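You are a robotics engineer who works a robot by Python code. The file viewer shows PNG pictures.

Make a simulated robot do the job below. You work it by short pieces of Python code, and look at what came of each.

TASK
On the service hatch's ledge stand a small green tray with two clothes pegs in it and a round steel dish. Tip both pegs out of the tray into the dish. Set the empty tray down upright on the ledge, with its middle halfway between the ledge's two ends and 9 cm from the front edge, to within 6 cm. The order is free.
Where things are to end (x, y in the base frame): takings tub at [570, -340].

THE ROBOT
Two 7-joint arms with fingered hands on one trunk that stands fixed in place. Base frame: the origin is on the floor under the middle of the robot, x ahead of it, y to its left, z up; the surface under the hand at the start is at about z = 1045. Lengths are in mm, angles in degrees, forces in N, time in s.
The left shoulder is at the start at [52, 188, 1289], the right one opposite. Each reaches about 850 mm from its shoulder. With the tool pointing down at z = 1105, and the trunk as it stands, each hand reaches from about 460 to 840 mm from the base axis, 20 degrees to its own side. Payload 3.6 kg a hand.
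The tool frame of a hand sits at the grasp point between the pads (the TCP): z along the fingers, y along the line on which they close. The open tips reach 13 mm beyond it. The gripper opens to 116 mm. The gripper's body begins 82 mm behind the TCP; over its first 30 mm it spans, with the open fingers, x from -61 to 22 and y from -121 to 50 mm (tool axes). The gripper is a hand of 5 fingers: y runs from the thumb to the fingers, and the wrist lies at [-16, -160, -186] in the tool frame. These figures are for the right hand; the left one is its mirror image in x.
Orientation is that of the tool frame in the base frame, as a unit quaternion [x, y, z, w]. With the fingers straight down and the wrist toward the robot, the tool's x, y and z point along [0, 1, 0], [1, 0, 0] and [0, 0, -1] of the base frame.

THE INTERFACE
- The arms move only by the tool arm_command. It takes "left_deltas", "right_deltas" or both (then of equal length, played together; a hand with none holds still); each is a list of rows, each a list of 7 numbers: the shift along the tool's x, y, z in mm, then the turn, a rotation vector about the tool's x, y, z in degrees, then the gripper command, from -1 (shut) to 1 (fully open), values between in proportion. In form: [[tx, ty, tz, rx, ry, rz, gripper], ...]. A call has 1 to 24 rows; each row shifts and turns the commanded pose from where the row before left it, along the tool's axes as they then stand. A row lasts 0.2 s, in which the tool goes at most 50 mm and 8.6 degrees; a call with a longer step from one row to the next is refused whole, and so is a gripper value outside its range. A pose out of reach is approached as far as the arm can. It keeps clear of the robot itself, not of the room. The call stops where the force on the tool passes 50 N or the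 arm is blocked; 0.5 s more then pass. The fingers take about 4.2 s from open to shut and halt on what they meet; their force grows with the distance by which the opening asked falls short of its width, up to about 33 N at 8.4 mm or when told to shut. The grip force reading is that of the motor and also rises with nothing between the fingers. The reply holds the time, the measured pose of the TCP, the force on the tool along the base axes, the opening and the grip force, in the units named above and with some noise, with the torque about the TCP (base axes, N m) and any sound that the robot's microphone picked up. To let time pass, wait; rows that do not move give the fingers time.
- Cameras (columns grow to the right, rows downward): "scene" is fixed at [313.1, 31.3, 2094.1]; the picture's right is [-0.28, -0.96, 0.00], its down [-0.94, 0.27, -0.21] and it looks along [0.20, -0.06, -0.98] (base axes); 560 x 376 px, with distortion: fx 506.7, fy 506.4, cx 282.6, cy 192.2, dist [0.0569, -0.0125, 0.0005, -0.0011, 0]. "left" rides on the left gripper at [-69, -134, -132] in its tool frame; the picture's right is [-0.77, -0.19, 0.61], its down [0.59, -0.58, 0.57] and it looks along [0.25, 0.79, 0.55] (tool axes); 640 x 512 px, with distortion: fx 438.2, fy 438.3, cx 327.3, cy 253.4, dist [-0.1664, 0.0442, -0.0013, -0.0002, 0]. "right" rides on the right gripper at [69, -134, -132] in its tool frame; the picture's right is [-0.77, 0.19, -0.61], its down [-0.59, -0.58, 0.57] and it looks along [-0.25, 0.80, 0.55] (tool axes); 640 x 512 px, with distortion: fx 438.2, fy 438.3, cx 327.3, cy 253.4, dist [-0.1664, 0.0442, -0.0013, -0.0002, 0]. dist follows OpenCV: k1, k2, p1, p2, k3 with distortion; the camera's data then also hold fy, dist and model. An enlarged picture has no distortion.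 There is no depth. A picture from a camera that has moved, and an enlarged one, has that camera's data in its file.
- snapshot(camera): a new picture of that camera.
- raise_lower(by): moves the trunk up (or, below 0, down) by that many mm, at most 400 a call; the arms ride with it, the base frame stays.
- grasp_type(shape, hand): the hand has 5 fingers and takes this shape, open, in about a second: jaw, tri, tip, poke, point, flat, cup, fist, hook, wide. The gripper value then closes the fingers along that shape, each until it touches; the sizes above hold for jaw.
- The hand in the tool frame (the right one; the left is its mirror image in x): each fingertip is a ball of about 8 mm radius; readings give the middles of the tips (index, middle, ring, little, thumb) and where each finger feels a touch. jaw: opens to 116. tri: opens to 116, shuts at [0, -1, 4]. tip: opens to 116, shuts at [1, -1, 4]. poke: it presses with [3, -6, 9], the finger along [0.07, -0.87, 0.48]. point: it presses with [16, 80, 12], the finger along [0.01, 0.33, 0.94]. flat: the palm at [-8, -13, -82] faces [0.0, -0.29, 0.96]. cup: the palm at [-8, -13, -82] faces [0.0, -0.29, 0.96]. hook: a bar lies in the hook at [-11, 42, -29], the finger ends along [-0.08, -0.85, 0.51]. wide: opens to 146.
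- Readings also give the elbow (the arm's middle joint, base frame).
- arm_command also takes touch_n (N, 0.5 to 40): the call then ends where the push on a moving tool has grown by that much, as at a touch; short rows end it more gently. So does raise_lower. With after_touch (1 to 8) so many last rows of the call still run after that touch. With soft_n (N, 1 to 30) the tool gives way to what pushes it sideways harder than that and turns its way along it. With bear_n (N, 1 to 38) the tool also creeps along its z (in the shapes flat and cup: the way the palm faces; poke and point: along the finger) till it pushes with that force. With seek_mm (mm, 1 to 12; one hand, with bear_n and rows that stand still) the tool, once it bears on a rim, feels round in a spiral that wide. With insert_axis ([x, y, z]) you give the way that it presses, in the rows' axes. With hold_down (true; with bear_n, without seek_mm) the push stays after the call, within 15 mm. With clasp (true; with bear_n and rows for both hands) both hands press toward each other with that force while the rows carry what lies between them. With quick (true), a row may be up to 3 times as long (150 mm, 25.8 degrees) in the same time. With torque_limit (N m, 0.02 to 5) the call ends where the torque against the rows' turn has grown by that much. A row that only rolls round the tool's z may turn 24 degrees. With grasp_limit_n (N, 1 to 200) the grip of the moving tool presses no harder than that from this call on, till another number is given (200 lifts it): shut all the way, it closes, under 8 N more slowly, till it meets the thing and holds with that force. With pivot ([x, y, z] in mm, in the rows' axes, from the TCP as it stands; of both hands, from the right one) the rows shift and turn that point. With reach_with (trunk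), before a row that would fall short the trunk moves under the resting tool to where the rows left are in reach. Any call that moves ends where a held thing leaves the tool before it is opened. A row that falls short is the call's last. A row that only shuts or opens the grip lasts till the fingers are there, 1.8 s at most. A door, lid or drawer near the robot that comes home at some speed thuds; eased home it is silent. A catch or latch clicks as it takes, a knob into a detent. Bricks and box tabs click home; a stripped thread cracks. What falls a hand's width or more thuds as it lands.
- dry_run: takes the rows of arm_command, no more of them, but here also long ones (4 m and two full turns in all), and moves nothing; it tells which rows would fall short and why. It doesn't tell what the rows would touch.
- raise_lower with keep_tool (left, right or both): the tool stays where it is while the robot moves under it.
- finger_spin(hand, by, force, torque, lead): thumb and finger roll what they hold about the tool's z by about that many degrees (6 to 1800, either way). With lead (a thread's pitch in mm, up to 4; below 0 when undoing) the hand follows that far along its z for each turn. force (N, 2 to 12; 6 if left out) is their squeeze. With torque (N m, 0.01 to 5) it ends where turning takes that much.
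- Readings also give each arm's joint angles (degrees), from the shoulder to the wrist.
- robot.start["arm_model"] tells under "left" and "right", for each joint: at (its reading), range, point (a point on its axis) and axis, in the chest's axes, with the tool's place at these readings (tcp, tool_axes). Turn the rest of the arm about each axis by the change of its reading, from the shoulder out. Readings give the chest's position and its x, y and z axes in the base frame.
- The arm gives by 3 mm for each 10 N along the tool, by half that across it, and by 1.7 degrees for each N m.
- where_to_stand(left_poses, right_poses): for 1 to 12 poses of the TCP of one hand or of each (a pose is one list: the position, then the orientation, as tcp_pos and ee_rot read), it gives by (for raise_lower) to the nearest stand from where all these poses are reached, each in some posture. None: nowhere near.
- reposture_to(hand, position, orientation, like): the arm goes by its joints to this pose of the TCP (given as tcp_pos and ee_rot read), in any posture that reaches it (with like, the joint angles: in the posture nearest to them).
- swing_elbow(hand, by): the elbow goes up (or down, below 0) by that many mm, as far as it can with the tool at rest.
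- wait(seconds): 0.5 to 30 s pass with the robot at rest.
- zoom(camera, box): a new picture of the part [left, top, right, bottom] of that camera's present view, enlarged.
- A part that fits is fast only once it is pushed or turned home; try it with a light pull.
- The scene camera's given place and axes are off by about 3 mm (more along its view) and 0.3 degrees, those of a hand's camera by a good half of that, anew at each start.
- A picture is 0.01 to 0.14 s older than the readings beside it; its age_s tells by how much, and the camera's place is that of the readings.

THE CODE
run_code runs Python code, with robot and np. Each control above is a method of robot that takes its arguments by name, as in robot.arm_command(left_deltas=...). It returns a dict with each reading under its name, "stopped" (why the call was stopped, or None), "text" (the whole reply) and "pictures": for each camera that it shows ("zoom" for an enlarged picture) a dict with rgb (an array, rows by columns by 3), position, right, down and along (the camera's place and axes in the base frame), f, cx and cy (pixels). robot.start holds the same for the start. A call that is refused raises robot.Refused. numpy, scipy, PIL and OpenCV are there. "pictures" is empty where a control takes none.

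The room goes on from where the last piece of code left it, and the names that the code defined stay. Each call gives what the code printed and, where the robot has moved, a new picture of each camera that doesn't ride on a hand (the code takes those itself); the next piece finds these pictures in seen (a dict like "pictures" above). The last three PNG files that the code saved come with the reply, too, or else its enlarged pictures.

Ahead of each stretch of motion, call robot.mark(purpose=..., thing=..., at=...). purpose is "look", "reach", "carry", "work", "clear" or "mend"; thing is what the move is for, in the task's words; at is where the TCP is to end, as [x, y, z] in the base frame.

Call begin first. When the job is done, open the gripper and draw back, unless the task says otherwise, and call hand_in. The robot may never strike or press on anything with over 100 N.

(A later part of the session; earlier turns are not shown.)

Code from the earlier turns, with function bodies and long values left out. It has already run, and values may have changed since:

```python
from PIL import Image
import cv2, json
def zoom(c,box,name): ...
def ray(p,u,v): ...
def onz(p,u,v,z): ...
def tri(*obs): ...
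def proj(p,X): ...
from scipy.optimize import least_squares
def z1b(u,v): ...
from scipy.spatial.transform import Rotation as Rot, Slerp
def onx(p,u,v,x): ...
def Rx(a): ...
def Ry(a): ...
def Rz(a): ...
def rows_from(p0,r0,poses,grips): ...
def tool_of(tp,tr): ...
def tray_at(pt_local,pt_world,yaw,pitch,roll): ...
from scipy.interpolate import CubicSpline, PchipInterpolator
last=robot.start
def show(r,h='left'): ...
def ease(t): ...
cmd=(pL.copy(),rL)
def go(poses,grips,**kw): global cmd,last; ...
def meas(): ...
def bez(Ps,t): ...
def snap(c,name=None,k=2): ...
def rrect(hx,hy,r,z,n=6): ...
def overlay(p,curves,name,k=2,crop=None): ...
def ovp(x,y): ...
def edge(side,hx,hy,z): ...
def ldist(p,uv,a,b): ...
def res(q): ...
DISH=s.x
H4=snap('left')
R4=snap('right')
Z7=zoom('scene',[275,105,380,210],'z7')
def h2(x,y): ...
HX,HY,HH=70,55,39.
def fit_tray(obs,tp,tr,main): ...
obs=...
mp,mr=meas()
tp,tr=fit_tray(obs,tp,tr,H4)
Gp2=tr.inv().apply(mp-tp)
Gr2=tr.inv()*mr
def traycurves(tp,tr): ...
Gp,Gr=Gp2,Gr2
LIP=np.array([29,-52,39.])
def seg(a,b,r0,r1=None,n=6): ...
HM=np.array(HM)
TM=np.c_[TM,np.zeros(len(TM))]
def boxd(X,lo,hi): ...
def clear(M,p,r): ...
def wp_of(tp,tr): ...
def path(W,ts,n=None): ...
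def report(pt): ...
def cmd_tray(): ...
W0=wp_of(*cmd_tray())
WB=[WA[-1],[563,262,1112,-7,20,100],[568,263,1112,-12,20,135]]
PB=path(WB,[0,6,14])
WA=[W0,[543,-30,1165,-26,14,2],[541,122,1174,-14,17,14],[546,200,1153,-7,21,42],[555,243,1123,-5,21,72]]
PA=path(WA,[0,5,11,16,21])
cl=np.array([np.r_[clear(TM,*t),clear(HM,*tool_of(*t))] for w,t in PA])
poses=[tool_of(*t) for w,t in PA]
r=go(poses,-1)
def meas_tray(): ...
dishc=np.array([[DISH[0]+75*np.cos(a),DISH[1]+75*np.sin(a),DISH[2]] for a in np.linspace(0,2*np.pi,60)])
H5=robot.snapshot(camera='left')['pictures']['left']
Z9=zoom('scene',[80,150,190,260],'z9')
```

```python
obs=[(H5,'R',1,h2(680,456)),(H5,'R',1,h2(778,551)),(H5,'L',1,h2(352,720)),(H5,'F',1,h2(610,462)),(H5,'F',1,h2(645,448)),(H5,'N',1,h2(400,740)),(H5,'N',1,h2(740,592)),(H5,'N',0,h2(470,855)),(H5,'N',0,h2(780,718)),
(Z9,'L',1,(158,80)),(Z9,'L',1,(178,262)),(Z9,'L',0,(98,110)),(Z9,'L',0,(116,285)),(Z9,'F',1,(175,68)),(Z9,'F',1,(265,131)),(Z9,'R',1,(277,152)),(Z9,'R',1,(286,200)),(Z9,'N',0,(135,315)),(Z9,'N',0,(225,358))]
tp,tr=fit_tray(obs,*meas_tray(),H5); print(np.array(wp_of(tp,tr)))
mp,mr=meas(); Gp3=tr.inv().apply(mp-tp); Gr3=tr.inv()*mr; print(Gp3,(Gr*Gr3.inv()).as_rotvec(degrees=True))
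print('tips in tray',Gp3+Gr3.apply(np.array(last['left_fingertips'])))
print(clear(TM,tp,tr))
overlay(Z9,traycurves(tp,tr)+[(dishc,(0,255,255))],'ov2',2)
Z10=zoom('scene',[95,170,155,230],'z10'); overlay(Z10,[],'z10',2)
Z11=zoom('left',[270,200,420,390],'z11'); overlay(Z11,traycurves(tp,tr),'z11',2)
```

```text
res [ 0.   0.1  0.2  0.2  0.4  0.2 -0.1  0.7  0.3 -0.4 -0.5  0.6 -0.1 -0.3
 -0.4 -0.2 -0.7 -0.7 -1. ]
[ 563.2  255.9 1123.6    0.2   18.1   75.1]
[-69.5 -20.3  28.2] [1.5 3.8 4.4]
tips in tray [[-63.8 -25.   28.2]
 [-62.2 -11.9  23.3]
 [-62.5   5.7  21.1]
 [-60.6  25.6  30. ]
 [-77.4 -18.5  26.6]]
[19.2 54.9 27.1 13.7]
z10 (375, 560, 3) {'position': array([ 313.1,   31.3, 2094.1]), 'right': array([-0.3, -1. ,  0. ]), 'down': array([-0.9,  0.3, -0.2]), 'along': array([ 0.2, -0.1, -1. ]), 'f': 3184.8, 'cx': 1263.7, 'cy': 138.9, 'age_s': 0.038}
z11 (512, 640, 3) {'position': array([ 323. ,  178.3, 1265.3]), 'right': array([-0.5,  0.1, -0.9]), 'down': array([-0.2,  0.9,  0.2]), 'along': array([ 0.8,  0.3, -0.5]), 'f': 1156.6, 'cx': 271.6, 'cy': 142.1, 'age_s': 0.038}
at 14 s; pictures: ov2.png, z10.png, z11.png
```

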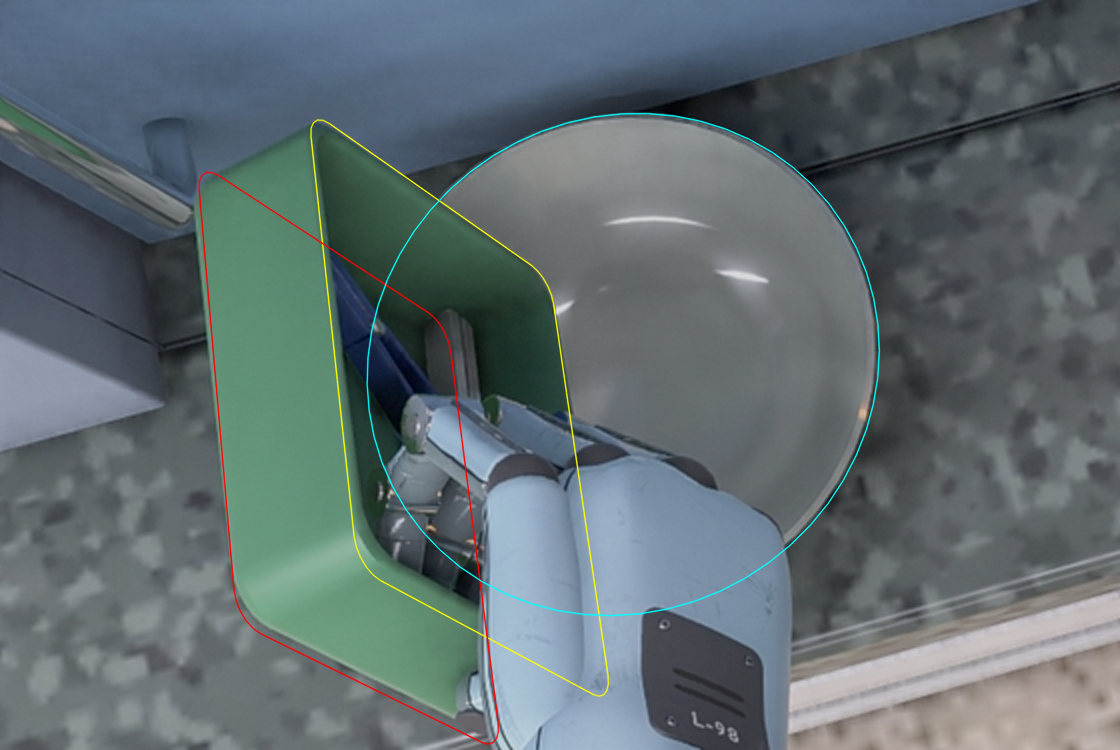

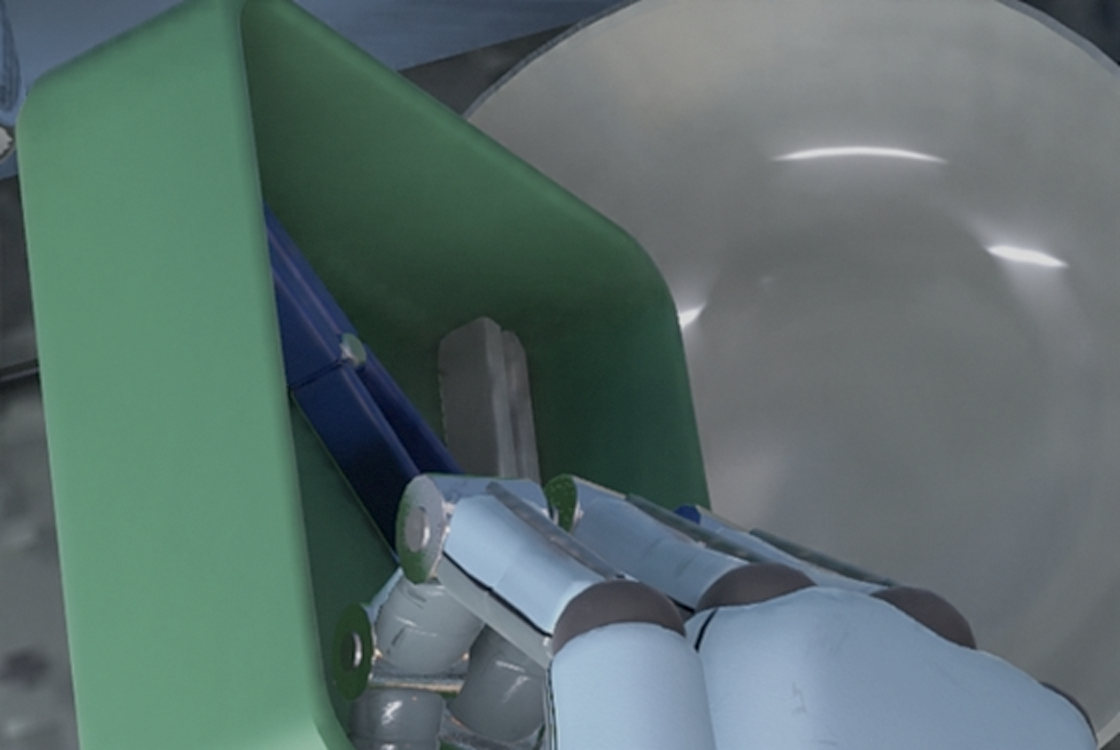

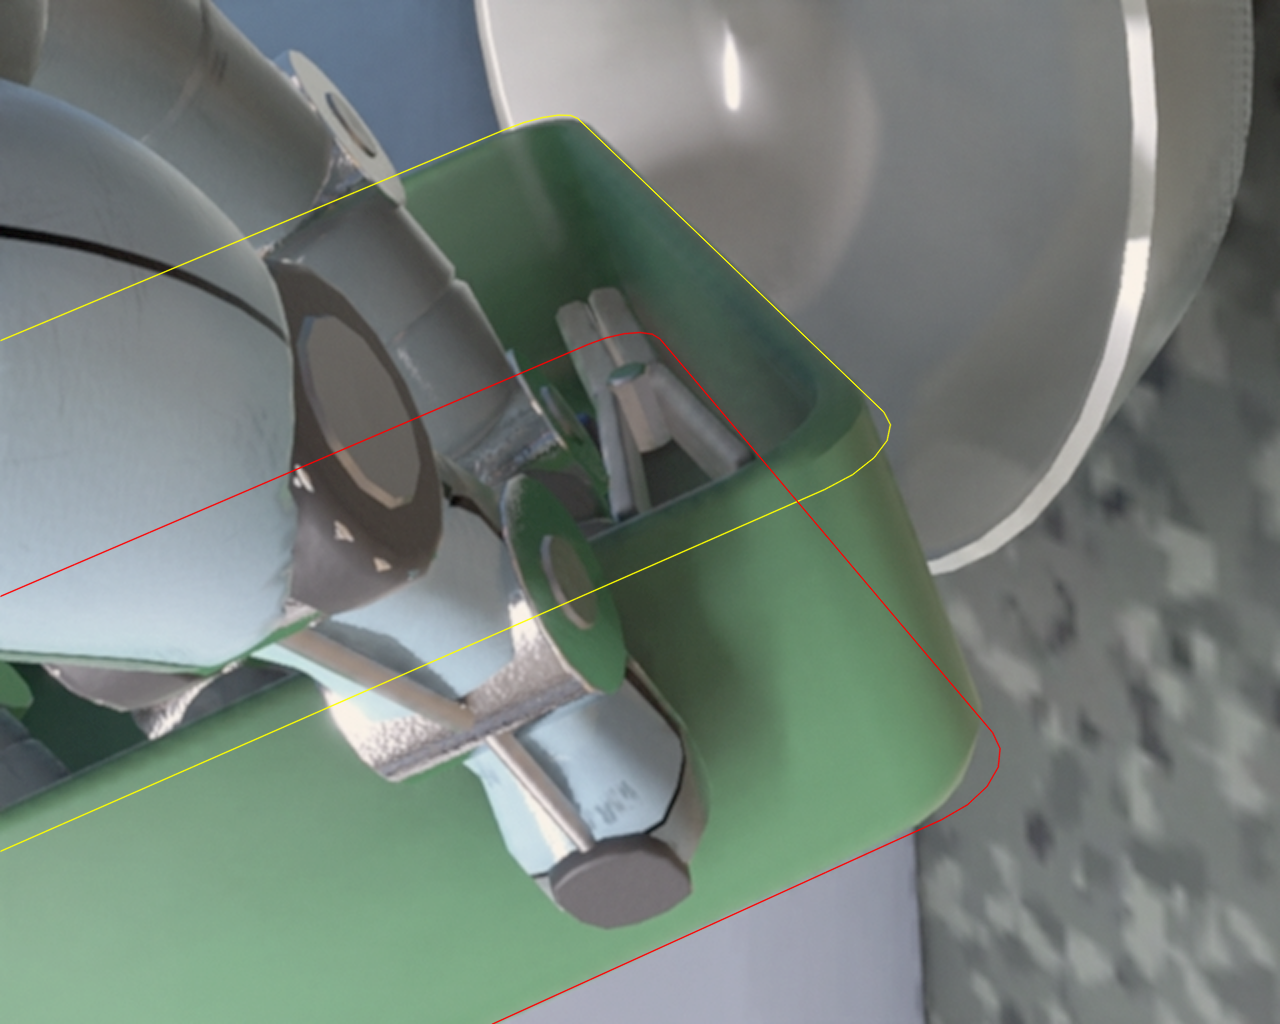

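```python
Gp,Gr=Gp3+[2.5,0,0],Gr3
W0=wp_of(*cmd_tray()); print(np.array(W0))
WB=[W0,[565,262,1113,-5,18,100],[569,263,1110,-10,18,128]]
PB=path(WB,[0,6,13]); report(PB)
poses=[tool_of(*t) for w,t in PB]
d=robot.dry_run(left_deltas=rows_from(*cmd,poses,-1))['text']; print(d)
assert d.startswith('every row')
robot.mark(purpose='work',thing='tip the pegs out of the tray into the dish',at=[float(v) for v in poses[-1][0]])
r=go(poses,-1); show(r); print([l for l in r['text'].split('\n') if not l.startswith(('left','right'))])
H6=robot.snapshot(camera='left')['pictures']['left']; overlay(H6,traycurves(*meas_tray())+[(dishc,(0,255,255))],'ov',2)
Z12=zoom('scene',[80,150,190,260],'z12')
```

```text
[ 563.   255.  1124.2    0.1   17.9   75.2]
[ 563.1  256.  1122.7   -0.4   17.9   77.7] tray [19.3 55.7 26.9 18.6] hand [ 63.1 112.1 102.4  97. ]
[ 563.3  257.3 1120.7   -1.2   17.9   81.1] tray [18.1 55.9 26.1 23.9] hand [ 60.6 109.6 102.8  98.7]
[ 563.6  258.7 1118.5   -2.    17.9   85.1] tray [16.8 56.2 25.3 30.1] hand [ 57.6 106.6 103.6 101.2]
[ 564.   260.1 1116.3   -2.9   18.    89.6] tray [15.9 56.9 23.5 37.8] hand [ 54.4 103.4 104.8 104.4]
[ 564.4  261.3 1114.4   -3.9   18.    94.5] tray [15.6 55.3 22.1 39.7] hand [ 51.3 100.3 106.5 108.5]
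[ 564.9  262.  1113.1   -4.9   18.    99.5] tray [16.3 53.9 21.2 41.6] hand [ 47.6  96.5 108.7 113.3]
[ 565.5  262.3 1112.2   -5.9   18.   104.6] tray [18.  53.1 20.9 42.5] hand [ 42.4  91.4 111.3 117.1]
[ 566.1  262.5 1111.5   -6.8   18.   109.5] tray [19.9 52.4 21.1 42.7] hand [ 37.4  86.4 114.1 119.7]
[ 566.8  262.7 1110.9   -7.6   18.   114.3] tray [21.9 51.9 21.7 42.9] hand [ 32.6  81.6 116.9 122. ]
[ 567.4  262.9 1110.4   -8.4   18.   118.6] tray [24.  51.5 22.7 43.6] hand [ 28.4  77.2 119.7 124.1]
[ 568.   263.  1110.2   -9.1   18.   122.4] tray [25.8 51.4 23.9 44.6] hand [ 24.7  73.5 122.2 125.8]
[ 568.6  263.  1110.    -9.6   18.   125.6] tray [27.5 51.3 25.  45.7] hand [ 21.8  69.1 124.4 127.3]
[ 569.  263. 1110.  -10.   18.  128.] tray [28.8 51.3 25.9 46.7] hand [ 19.6  65.5 126.  128.5]
every row is in reach
left fingertips at the last pose, as now bent (base frame): [[490.0, 269.0, 1165.0], [495.0, 264.0, 1177.0], [498.0, 254.0, 1192.0], [499.0, 235.0, 1201.0], [479.0, 269.0, 1175.0]]
rows 13 max step 1.6 5.4
err [-1.1  1.4 -0. ] [0.  0.2 0. ]
stopped None t 16.9
  left_tcp_pos [485.7, 267.7, 1169.7]
  left_ee_rot [0.629, 0.155, 0.503, -0.572]
  left_force [-0.5, -0.5, -0.9]
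  left_wrist_torque [0.03, 0.05, 0.0]
  left_opening 8.5
  left_grasp_force 33.2
  left_shape jaw
  left_fingertips [[-12.6, 5.1, 2.9], [9.5, 4.1, 3.7], [27.1, 3.4, -1.1], [42.7, 5.1, -17.5], [-0.8, -9.7, 0.3]]
  left_touch [[-11.6, -0.2, 2.5], [9.4, -0.9, 1.8], [26.9, -2.7, -2.2], [41.7, -0.6, -17.6], [-1.0, -5.1, 0.2]]
  left_joint angles [51.2, 63.3, -51.9, 143.8, 5.4, -110.5, -33.2]
  left_elbow [237.8, 428.8, 1209.3]
  left joints allow a turn about the tool's z of [130.0, 0.0]
  chest position [13.0, 0.5, 1276.9]
['time_s: 16.9', 'trunk travel left (down, up): [-469.0, 293.0]', 'chest position: [13.0, 0.5, 1276.9]', 'chest axes: [[0.9991, 0.0, -0.0423], [0.0, 1.0, -0.0001], [0.0423, 0.0001, 0.9991]]']
z12 (375, 560, 3) {'position': array([ 313.1,   31.3, 2094.1]), 'right': array([-0.3, -1. ,  0. ]), 'down': array([-0.9,  0.3, -0.2]), 'along': array([ 0.2, -0.1, -1. ]), 'f': 1733.9, 'cx': 781.0, 'cy': 144.0, 'age_s': 0.017}
at 17 s; pictures: scene, ov.png, z12.png
```

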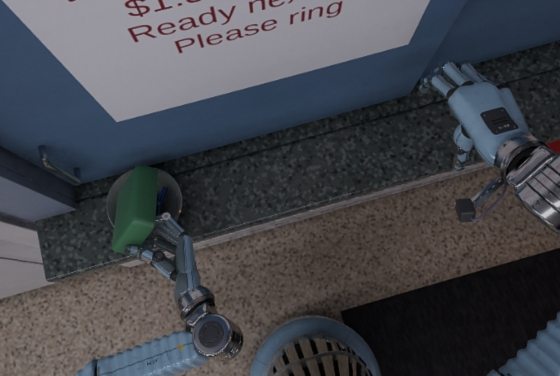

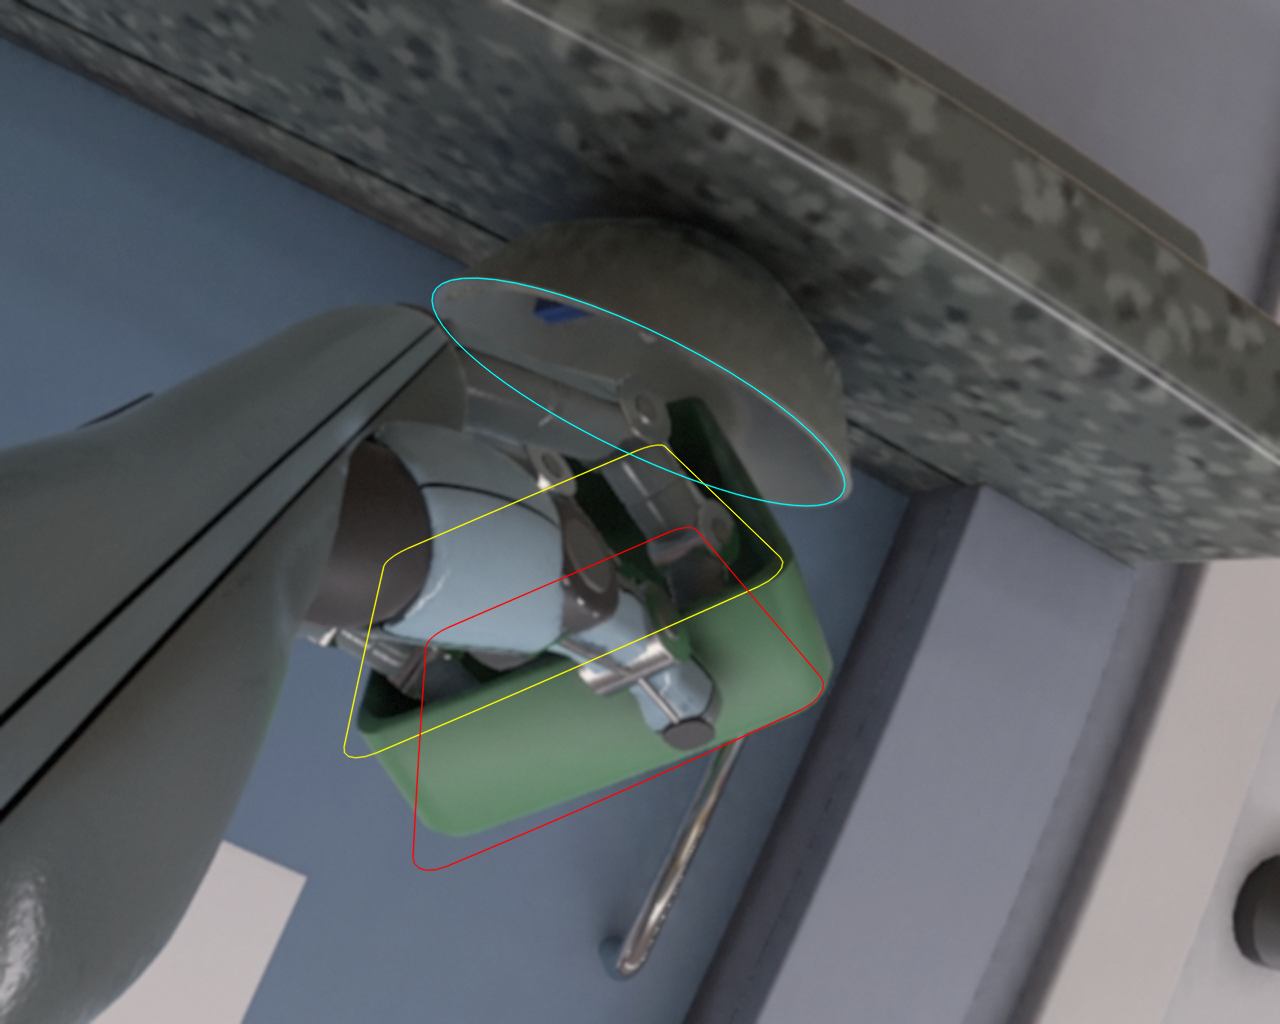

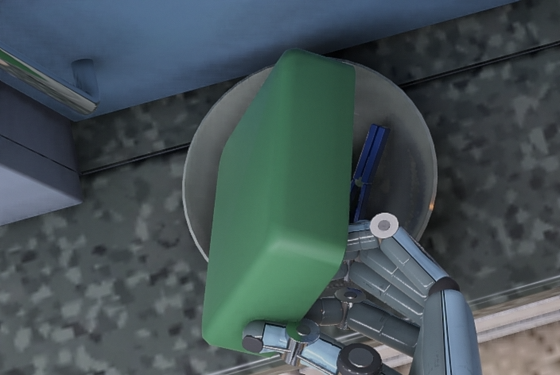

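```python
def gam(p,name,g=0.5,k=2):
    im=cv2.resize(p['rgb'],None,fx=k,fy=k,interpolation=cv2.INTER_CUBIC); Image.fromarray((255*(im/255.)**g).astype(np.uint8)).save(name+'.png')
Z13=zoom('left',[280,180,410,310],'z13'); gam(Z13,'z13')
Z14=zoom('scene',[135,170,190,230],'z14'); gam(Z14,'z14',0.6)
Z15=zoom('left',[240,120,380,230],'z15'); gam(Z15,'z15',0.7)
```

```text
z13 (512, 640, 3) {'position': array([ 289.4,  218.7, 1170.4]), 'right': array([-0.2,  0.9, -0.4]), 'down': array([0.1, 0.4, 0.9]), 'along': array([ 1. ,  0.2, -0.2]), 'f': 1709.9, 'cx': 249.7, 'cy': 289.0, 'age_s': 0.05}
z14 (375, 560, 3) {'position': array([ 313.1,   31.3, 2094.1]), 'right': array([-0.3, -1. ,  0. ]), 'down': array([-0.9,  0.3, -0.2]), 'along': array([ 0.2, -0.1, -1. ]), 'f': 3176.2, 'cx': 1029.3, 'cy': 138.9, 'age_s': 0.017}
z15 (512, 640, 3) {'position': array([ 289.4,  218.7, 1170.4]), 'right': array([-0.2,  0.9, -0.4]), 'down': array([0.1, 0.4, 0.9]), 'along': array([ 1. ,  0.2, -0.2]), 'f': 1963.8, 'cx': 399.3, 'cy': 613.5, 'age_s': 0.05}
at 17 s; pictures: z13.png, z14.png, z15.png
```

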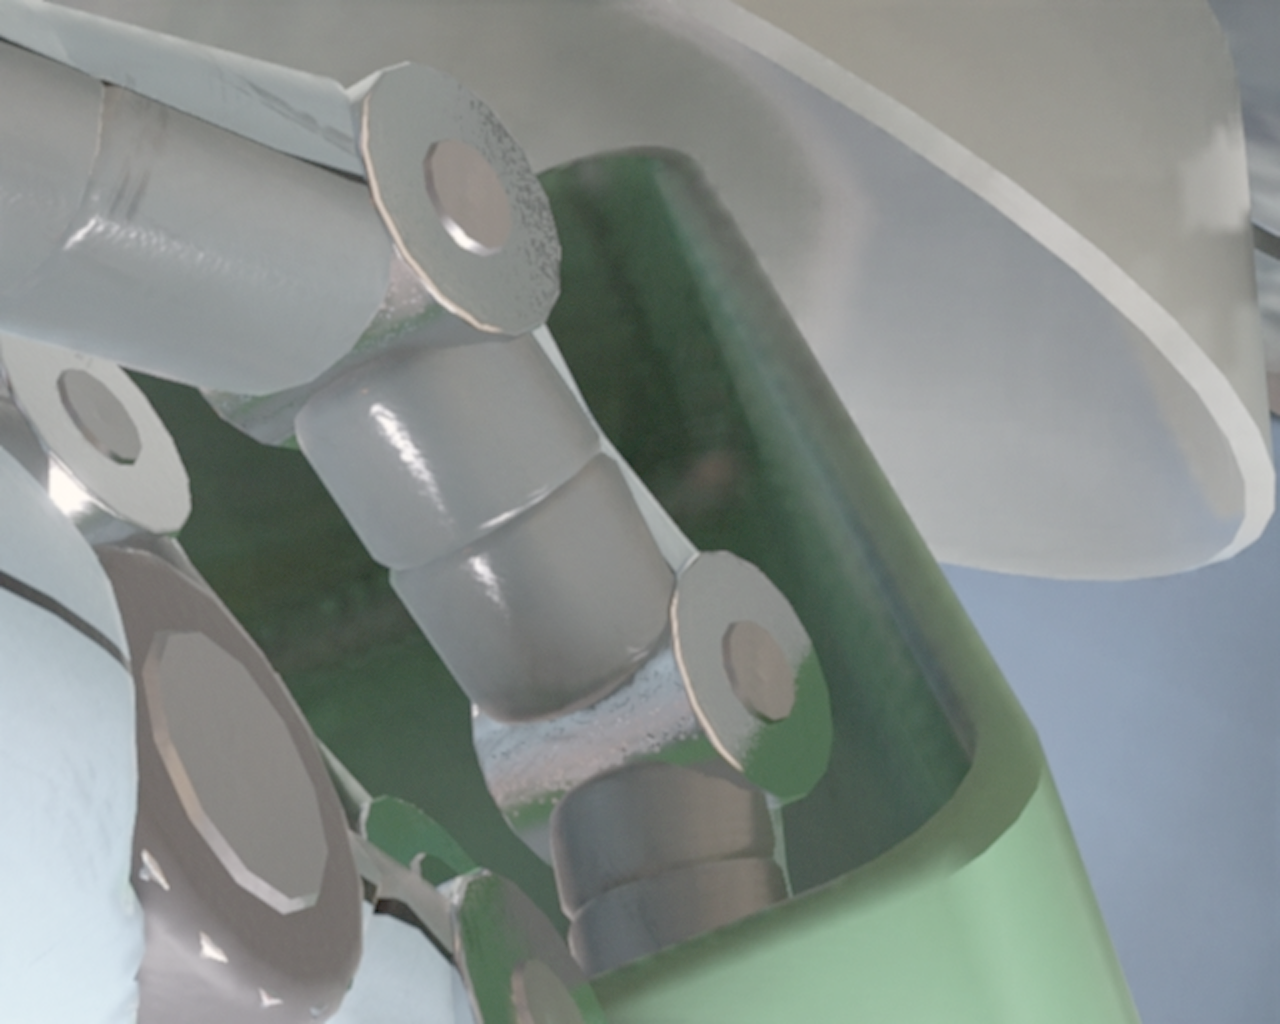

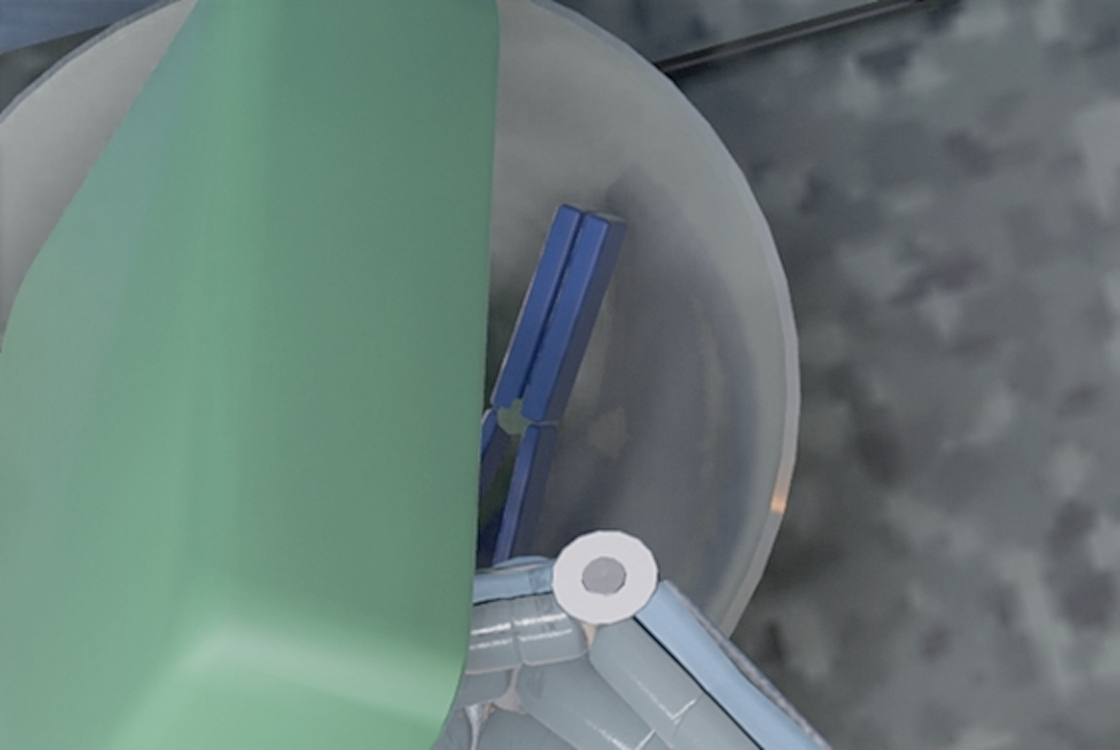

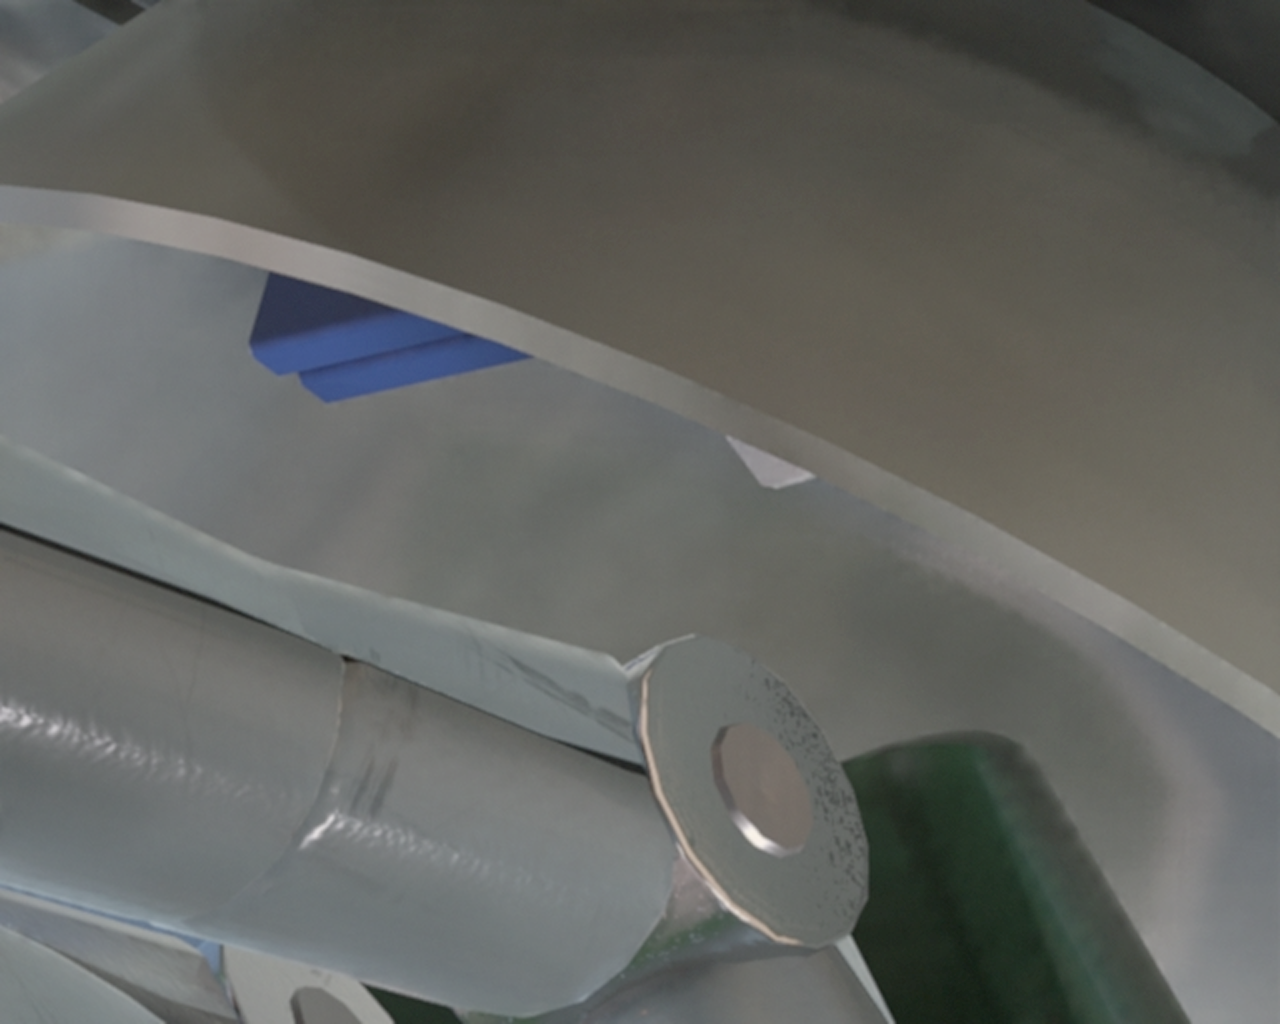

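```python
Gp,Gr=Gp2+[-2,0,2],Gr2
W0=wp_of(*cmd_tray()); print(np.array(W0))
Wend=wp_of(np.array([567,-340,1080.]),Rz(-8))
WC=[W0,[556,225,1150,-11,19,98],[553,100,1175,-10,13,55],[568,-130,1165,-9,4,14],Wend]
PC=path(WC,[0,5,11,17,24]); report(PC)
poses=[tool_of(*t) for w,t in PC]
rows=np.array(rows_from(*cmd,poses,-1)); print(np.linalg.norm(rows[:,:3],axis=1),np.linalg.norm(rows[:,3:6],axis=1))
fin=tool_of(np.array([568,-340,1046.]),Rz(-8))
d=robot.dry_run(left_deltas=rows_from(*cmd,poses[:-2]+[poses[-1],fin],-1))['text']; print(d)
```

```text
[ 560.5  261.7 1101.4  -10.4   23.8  126.4]
[ 559.9  260.5 1108.2  -10.5   23.2  123.5] tray [26.6 46.5 25.8 50.7] hand [ 28.3  75.7 125.3 127.9]
[ 559.2  257.7 1116.   -10.7   22.6  120. ] tray [32.5 54.6 25.8 51.5] hand [ 38.5  87.2 124.4 128. ]
[ 558.4  252.9 1124.6  -10.8   21.9  115.7] tray [39.9 63.6 25.8 55. ] hand [ 50.1  98.7 123.3 128.8]
[ 557.6  246.  1133.5  -10.9   21.   110.8] tray [48.3 72.7 26.  60.9] hand [ 62.4 110.9 122.1 130.5]
[ 556.8  237.  1141.9  -11.    20.1  105.1] tray [57.  81.6 26.3 69. ] hand [ 74.9 123.1 120.8 133.1]
[ 556.1  226.3 1149.2  -11.    19.1   98.8] tray [61.1 89.5 26.9 79. ] hand [ 86.6 134.5 119.5 136.3]
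[ 555.4  212.6 1155.8  -11.    18.1   91.6] tray [58.9 96.5 27.9 92.5] hand [ 94.2 142.6 118.2 141.2]
[ 554.6  193.  1162.3  -10.8   17.    83.5] tray [ 57.2  99.5  29.4 100.1] hand [102.1 149.5 117.  147.9]
[ 553.8  168.1 1168.3  -10.6   15.9   74.8] tray [ 57.1 100.6  31.6 109.6] hand [109.9 154.1 116.3 158.4]
[ 553.3  138.9 1172.8  -10.3   14.7   65.7] tray [ 51.3 100.2  34.5 124.5] hand [115.  154.1 116.4 172.8]
[ 553.   106.7 1174.9  -10.    13.3   56.7] tray [ 61.3  98.   37.6 144.4] hand [122.  151.2 117.2 190.6]
[ 553.7   69.5 1174.6   -9.8   11.6   47.5] tray [ 88.3  94.   39.7 171.1] hand [129.7 145.  118.1 213.6]
[ 556.3   23.7 1173.2   -9.6    9.5   37.5] tray [112.2  89.4  39.9 208.2] hand [139.9 136.4 118.1 244.9]
[ 560.   -26.9 1171.    -9.4    7.4   27.9] tray [124.7  85.2  38.7 253.3] hand [157.9 126.9 117.2 283.3]
[ 564.1  -78.  1168.3   -9.2    5.5   19.9] tray [151.2  81.6  36.7 301.9] hand [185.4 117.7 115.5 321.8]
[ 567.7 -125.7 1165.3   -9.     4.1   14.4] tray [188.4  78.5  34.3 349.2] hand [218.7 108.7 113.4 358.6]
[ 570.8 -169.4 1161.5   -8.8    3.1   10.8] tray [227.4  74.9  31.9 392.8] hand [252.6 101.  111.3 394.2]
[ 573.9 -210.9 1156.3   -8.7    2.3    7.7] tray [266.4  69.9  29.5 434.6] hand [287.1  91.7 109.2 428.5]
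[ 576.8 -250.  1150.1   -8.5    1.6    5. ] tray [304.3  64.1  26.9 474.2] hand [314.3  81.7 106.9 461.7]
[ 579.6 -286.3 1143.4   -8.4    1.     3. ] tray [340.3  57.7  24.4 511.1] hand [339.3  72.1 104.6 493. ]
[ 582.3 -319.4 1136.6   -8.3    0.5    1.5] tray [373.3  51.2  22.1 544.7] hand [363.6  63.2 102.4 522.2]
[ 584.6 -348.9 1130.    -8.2    0.2    0.6] tray [402.9  44.9  19.9 574.2] hand [386.8  55.3 100.3 548.7]
[ 586.7 -374.4 1124.1   -8.1    0.1    0.1] tray [428.4  39.1  17.9 599.3] hand [407.8  48.7  98.4 572. ]
[ 588.5 -395.5 1119.    -8.     0.     0. ] tray [449.4  34.   16.3 620.1] hand [425.8  43.4  96.8 591.7]
[ 6.5  7.5  8.2  8.7  8.9  8.7 10.4 15.6 20.6 25.3 29.2 35.2 44.9 50.8
 52.2 49.1 44.9 43.1 40.8 38.  34.7 30.9 26.6 22. ] [ 2.8  3.6  4.3  5.   5.7  6.4  7.2  8.2  8.9  9.2  9.2  9.4 10.2  9.9
  8.3  5.7  3.7  3.3  2.7  2.1  1.5  1.   0.5  0.2]
every row is in reach
left fingertips at the last pose, as now bent (base frame): [[501.0, -363.0, 1075.0], [506.0, -343.0, 1068.0], [509.0, -326.0, 1066.0], [512.0, -306.0, 1076.0], [489.0, -349.0, 1071.0]]
at 17 s; pictures: scene
```

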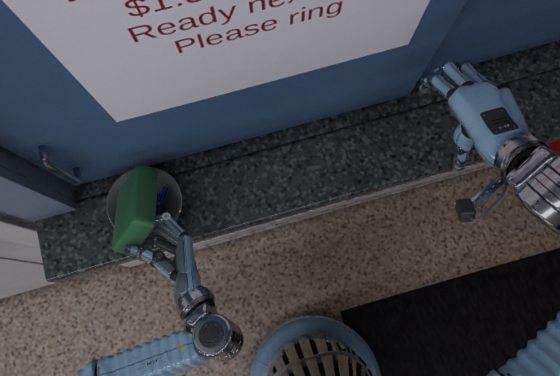

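```python
Wend=wp_of(np.array([565,-340,1078.]),Rz(-8))
WC=[W0,[555,222,1150,-11,19,98],[551,85,1175,-10,13,55],[565,-140,1165,-9,4,16],Wend]
dense=[(np.array(W0),cmd_tray())]+path(WC,[0,5,11,17,24],480)
tl=[tool_of(*t) for w,t in dense]
m=np.array([((np.linalg.norm(b[0]-a[0])/50)**4+(np.degrees((a[1].inv()*b[1]).magnitude())/8.6)**4)**.25 for a,b in zip(tl[:-1],tl[1:])]); cm=np.r_[0,np.cumsum(m)]
v=np.ones(24); v[:3]=[.35,.65,.9]; v[-4:]=[.9,.7,.45,.2]; sN=np.cumsum(v)/v.sum()*cm[-1]
poses=[tl[min(len(tl)-1,int(np.argmin(abs(cm-x))))] for x in sN]
robot.mark(purpose='carry',thing='empty tray',at=[float(v) for v in fin[0]])
r=go(poses,-1); show(r)
H7=robot.snapshot(camera='left')['pictures']['left']; overlay(H7,traycurves(*meas_tray()),'ov',2)
R7=robot.snapshot(camera='right')['pictures']['right']; overlay(R7,traycurves(*meas_tray()),'ov2',2)
Z16=zoom('scene',[360,85,470,195],'z16'); overlay(Z16,traycurves(*meas_tray()),'z16',2)
```

```text
rows 24 max step 46.5 8.2
err [-0.9  0.3  0.2] [ 0.   0.2 -0.1]
stopped None t 22.4
  left_tcp_pos [496.3, -350.6, 1104.6]
  left_ee_rot [0.771, 0.604, -0.058, 0.195]
  left_force [0.2, 1.0, -1.7]
  left_wrist_torque [0.01, 0.05, 0.01]
  left_opening 17.6
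  left_grasp_force 32.8
  left_shape jaw
  left_fingertips [[-2.8, 4.9, 3.5], [10.2, 4.0, 1.3], [26.9, 1.7, -2.3], [44.5, 8.4, -16.2], [1.2, -9.4, -0.4]]
  left_touch [[-3.9, 2.0, 2.0], [9.1, -1.5, 0.4], [26.0, -2.9, -2.6], None, [2.3, -3.8, 0.9]]
  left_joint angles [86.1, -4.9, -71.4, 78.0, 15.1, -74.6, 101.1]
  left_elbow [329.0, 54.3, 1230.2]
  left joints allow a turn about the tool's z of [90.0, -20.0]
  chest position [13.1, 0.1, 1276.7]
z16 (375, 560, 3) {'position': array([ 313.1,   31.3, 2094.1]), 'right': array([-0.3, -1. ,  0. ]), 'down': array([-0.9,  0.3, -0.2]), 'along': array([ 0.2, -0.1, -1. ]), 'f': 1733.9, 'cx': -170.9, 'cy': 365.9, 'age_s': 0.021}
at 22 s; pictures: scene, ov.png, ov2.png, z16.png
```

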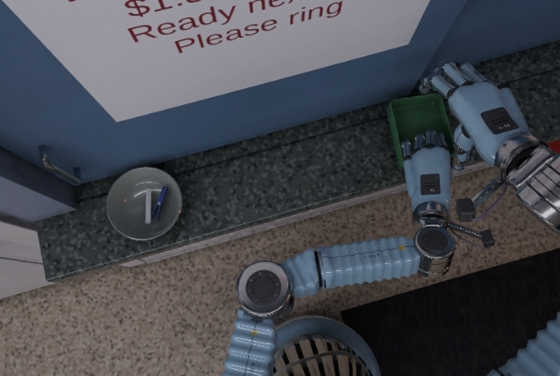

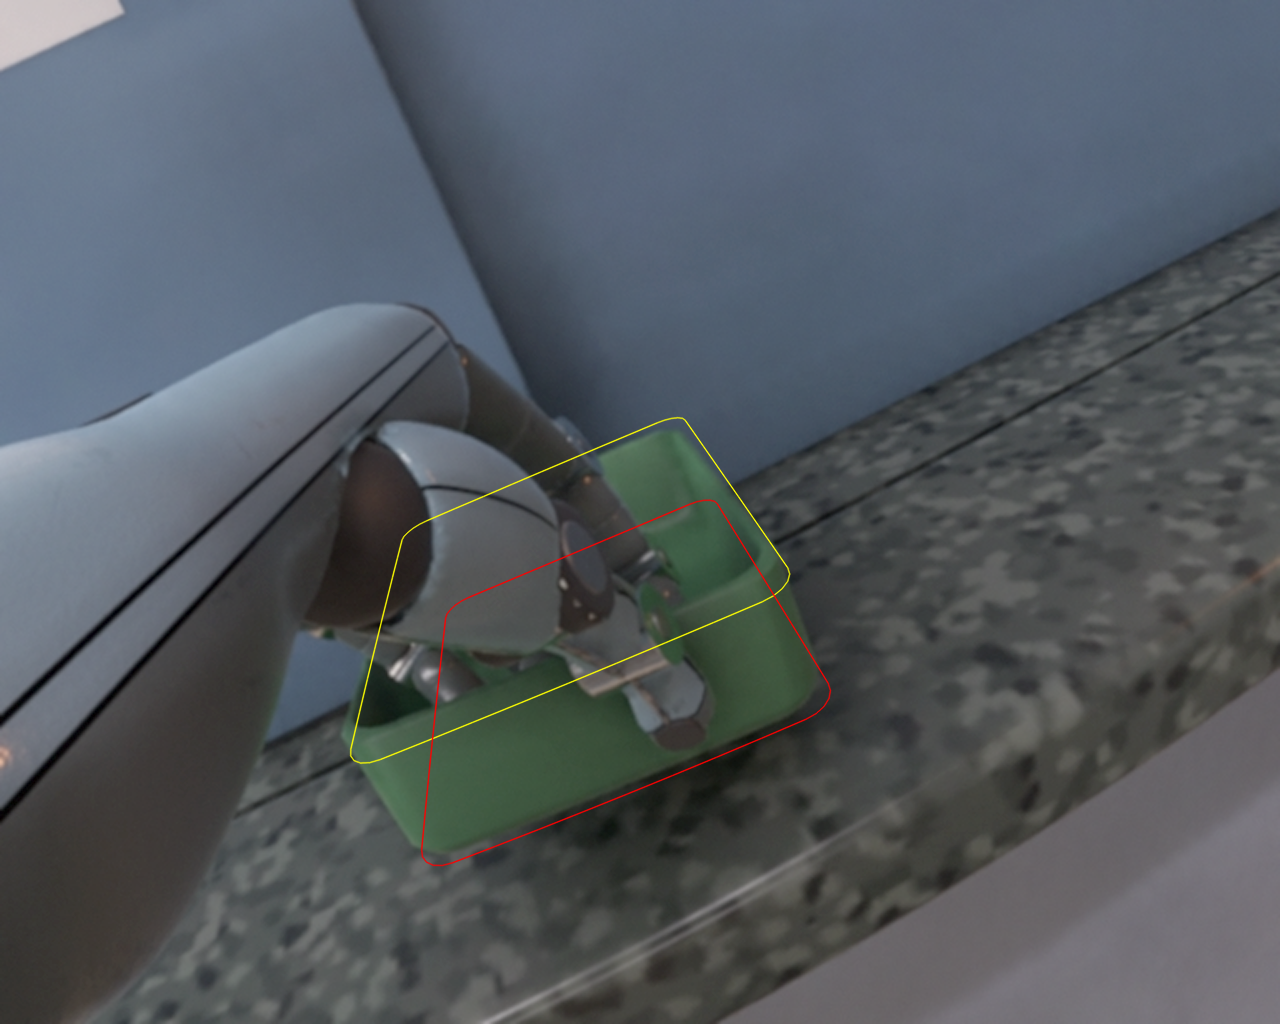

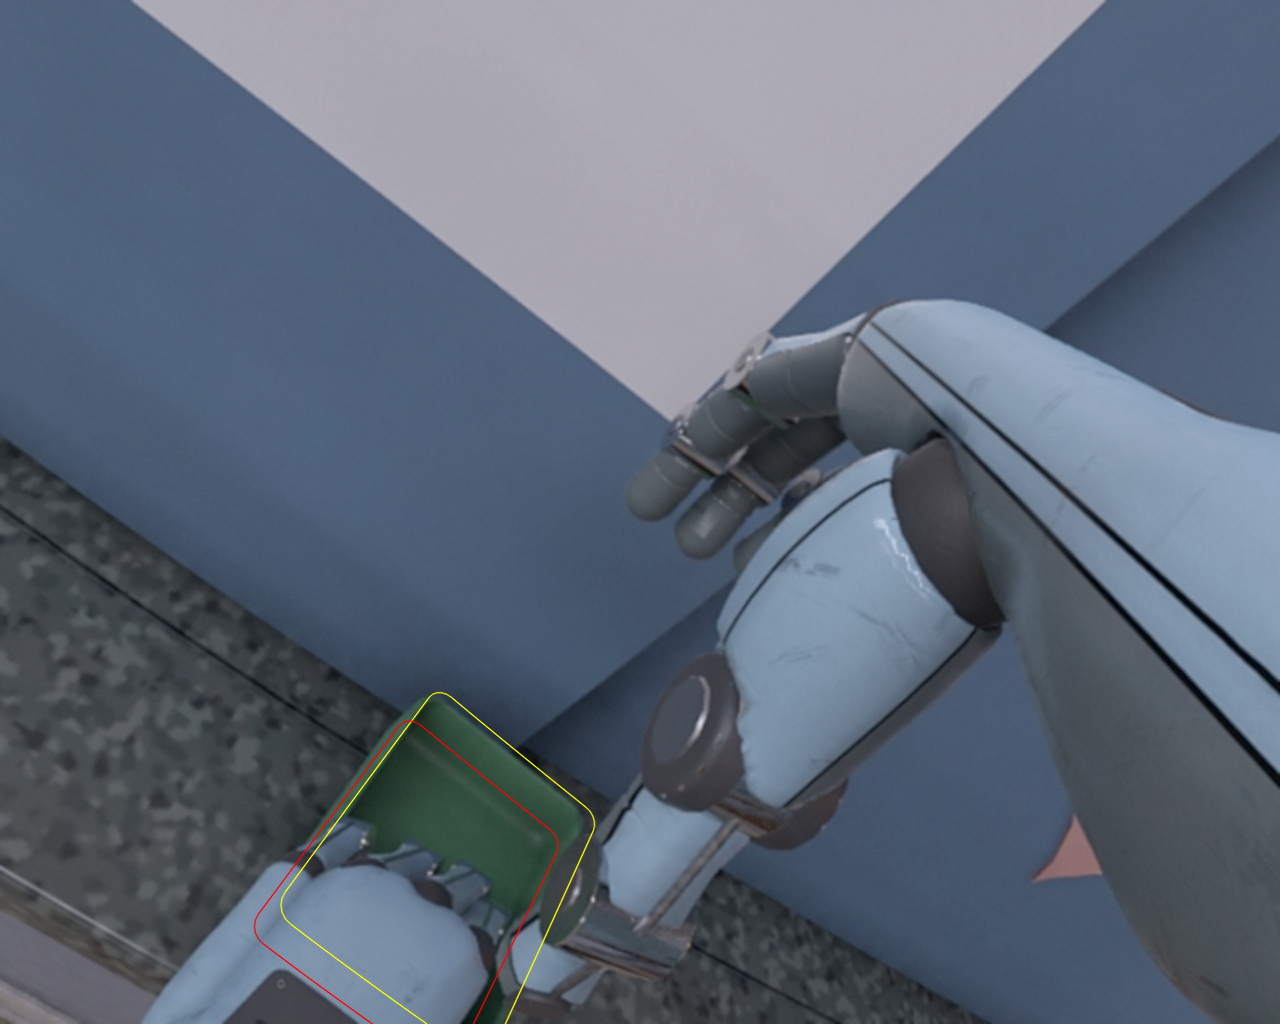

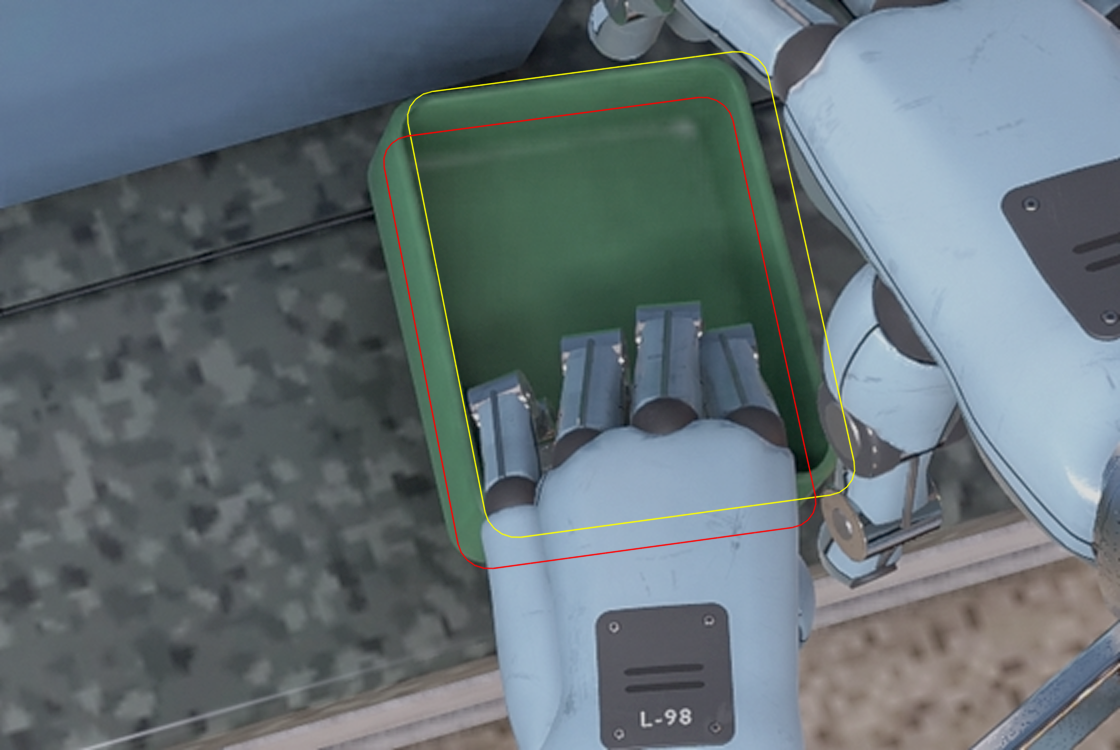

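```python
p0,r0=cmd
n=9
poses=[(p0+[3*min(1,i/4),-4*min(1,i/4),(1067-p0[2])*i/n],Rz(-8)*Ry(-2*min(1,i/4))*Rz(8)*r0) for i in range(1,n+1)]
robot.mark(purpose='carry',thing='empty tray',at=[float(poses[-1][0][0]),float(poses[-1][0][1]),1070.])
r=go(poses,-1,touch_n=3); show(r)
H8=robot.snapshot(camera='left')['pictures']['left']; overlay(H8,traycurves(np.array([568,-340,1046.]),Rz(-7)),'ov',2)
```

```text
rows 9 max step 4.3 0.5
err [0. 0. 0.] [0. 0. 0.]
stopped stopped in row 9 (left hand): the force on the tool changed by as much as was asked; the commanded pose now lies on the row's line, as far along as the tool got t 25.0
  left_tcp_pos [498.8, -355.0, 1069.9]
  left_ee_rot [0.771, 0.6, -0.046, 0.209]
  left_force [-0.5, -0.6, 0.6]
  left_wrist_torque [-0.1, -0.04, -0.02]
  left_opening 17.3
  left_grasp_force 33.4
  left_shape jaw
  left_fingertips [[-2.8, 4.9, 3.5], [11.5, 4.6, 2.1], [26.9, 1.7, -2.3], [44.3, 6.9, -17.5], [1.2, -9.4, -0.4]]
  left_touch [[-4.3, 1.5, 2.1], [10.1, -0.7, -0.3], [25.4, -3.0, -3.2], None, [0.7, -4.3, 0.6]]
  left_joint angles [94.3, -5.2, -86.7, 74.7, 19.4, -68.5, 117.0]
  left_elbow [329.6, 38.0, 1260.8]
  left joints allow a turn about the tool's z of [90.0, -10.0]
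  chest position [11.5, -0.5, 1276.1]
at 25 s; pictures: scene, ov.png
```

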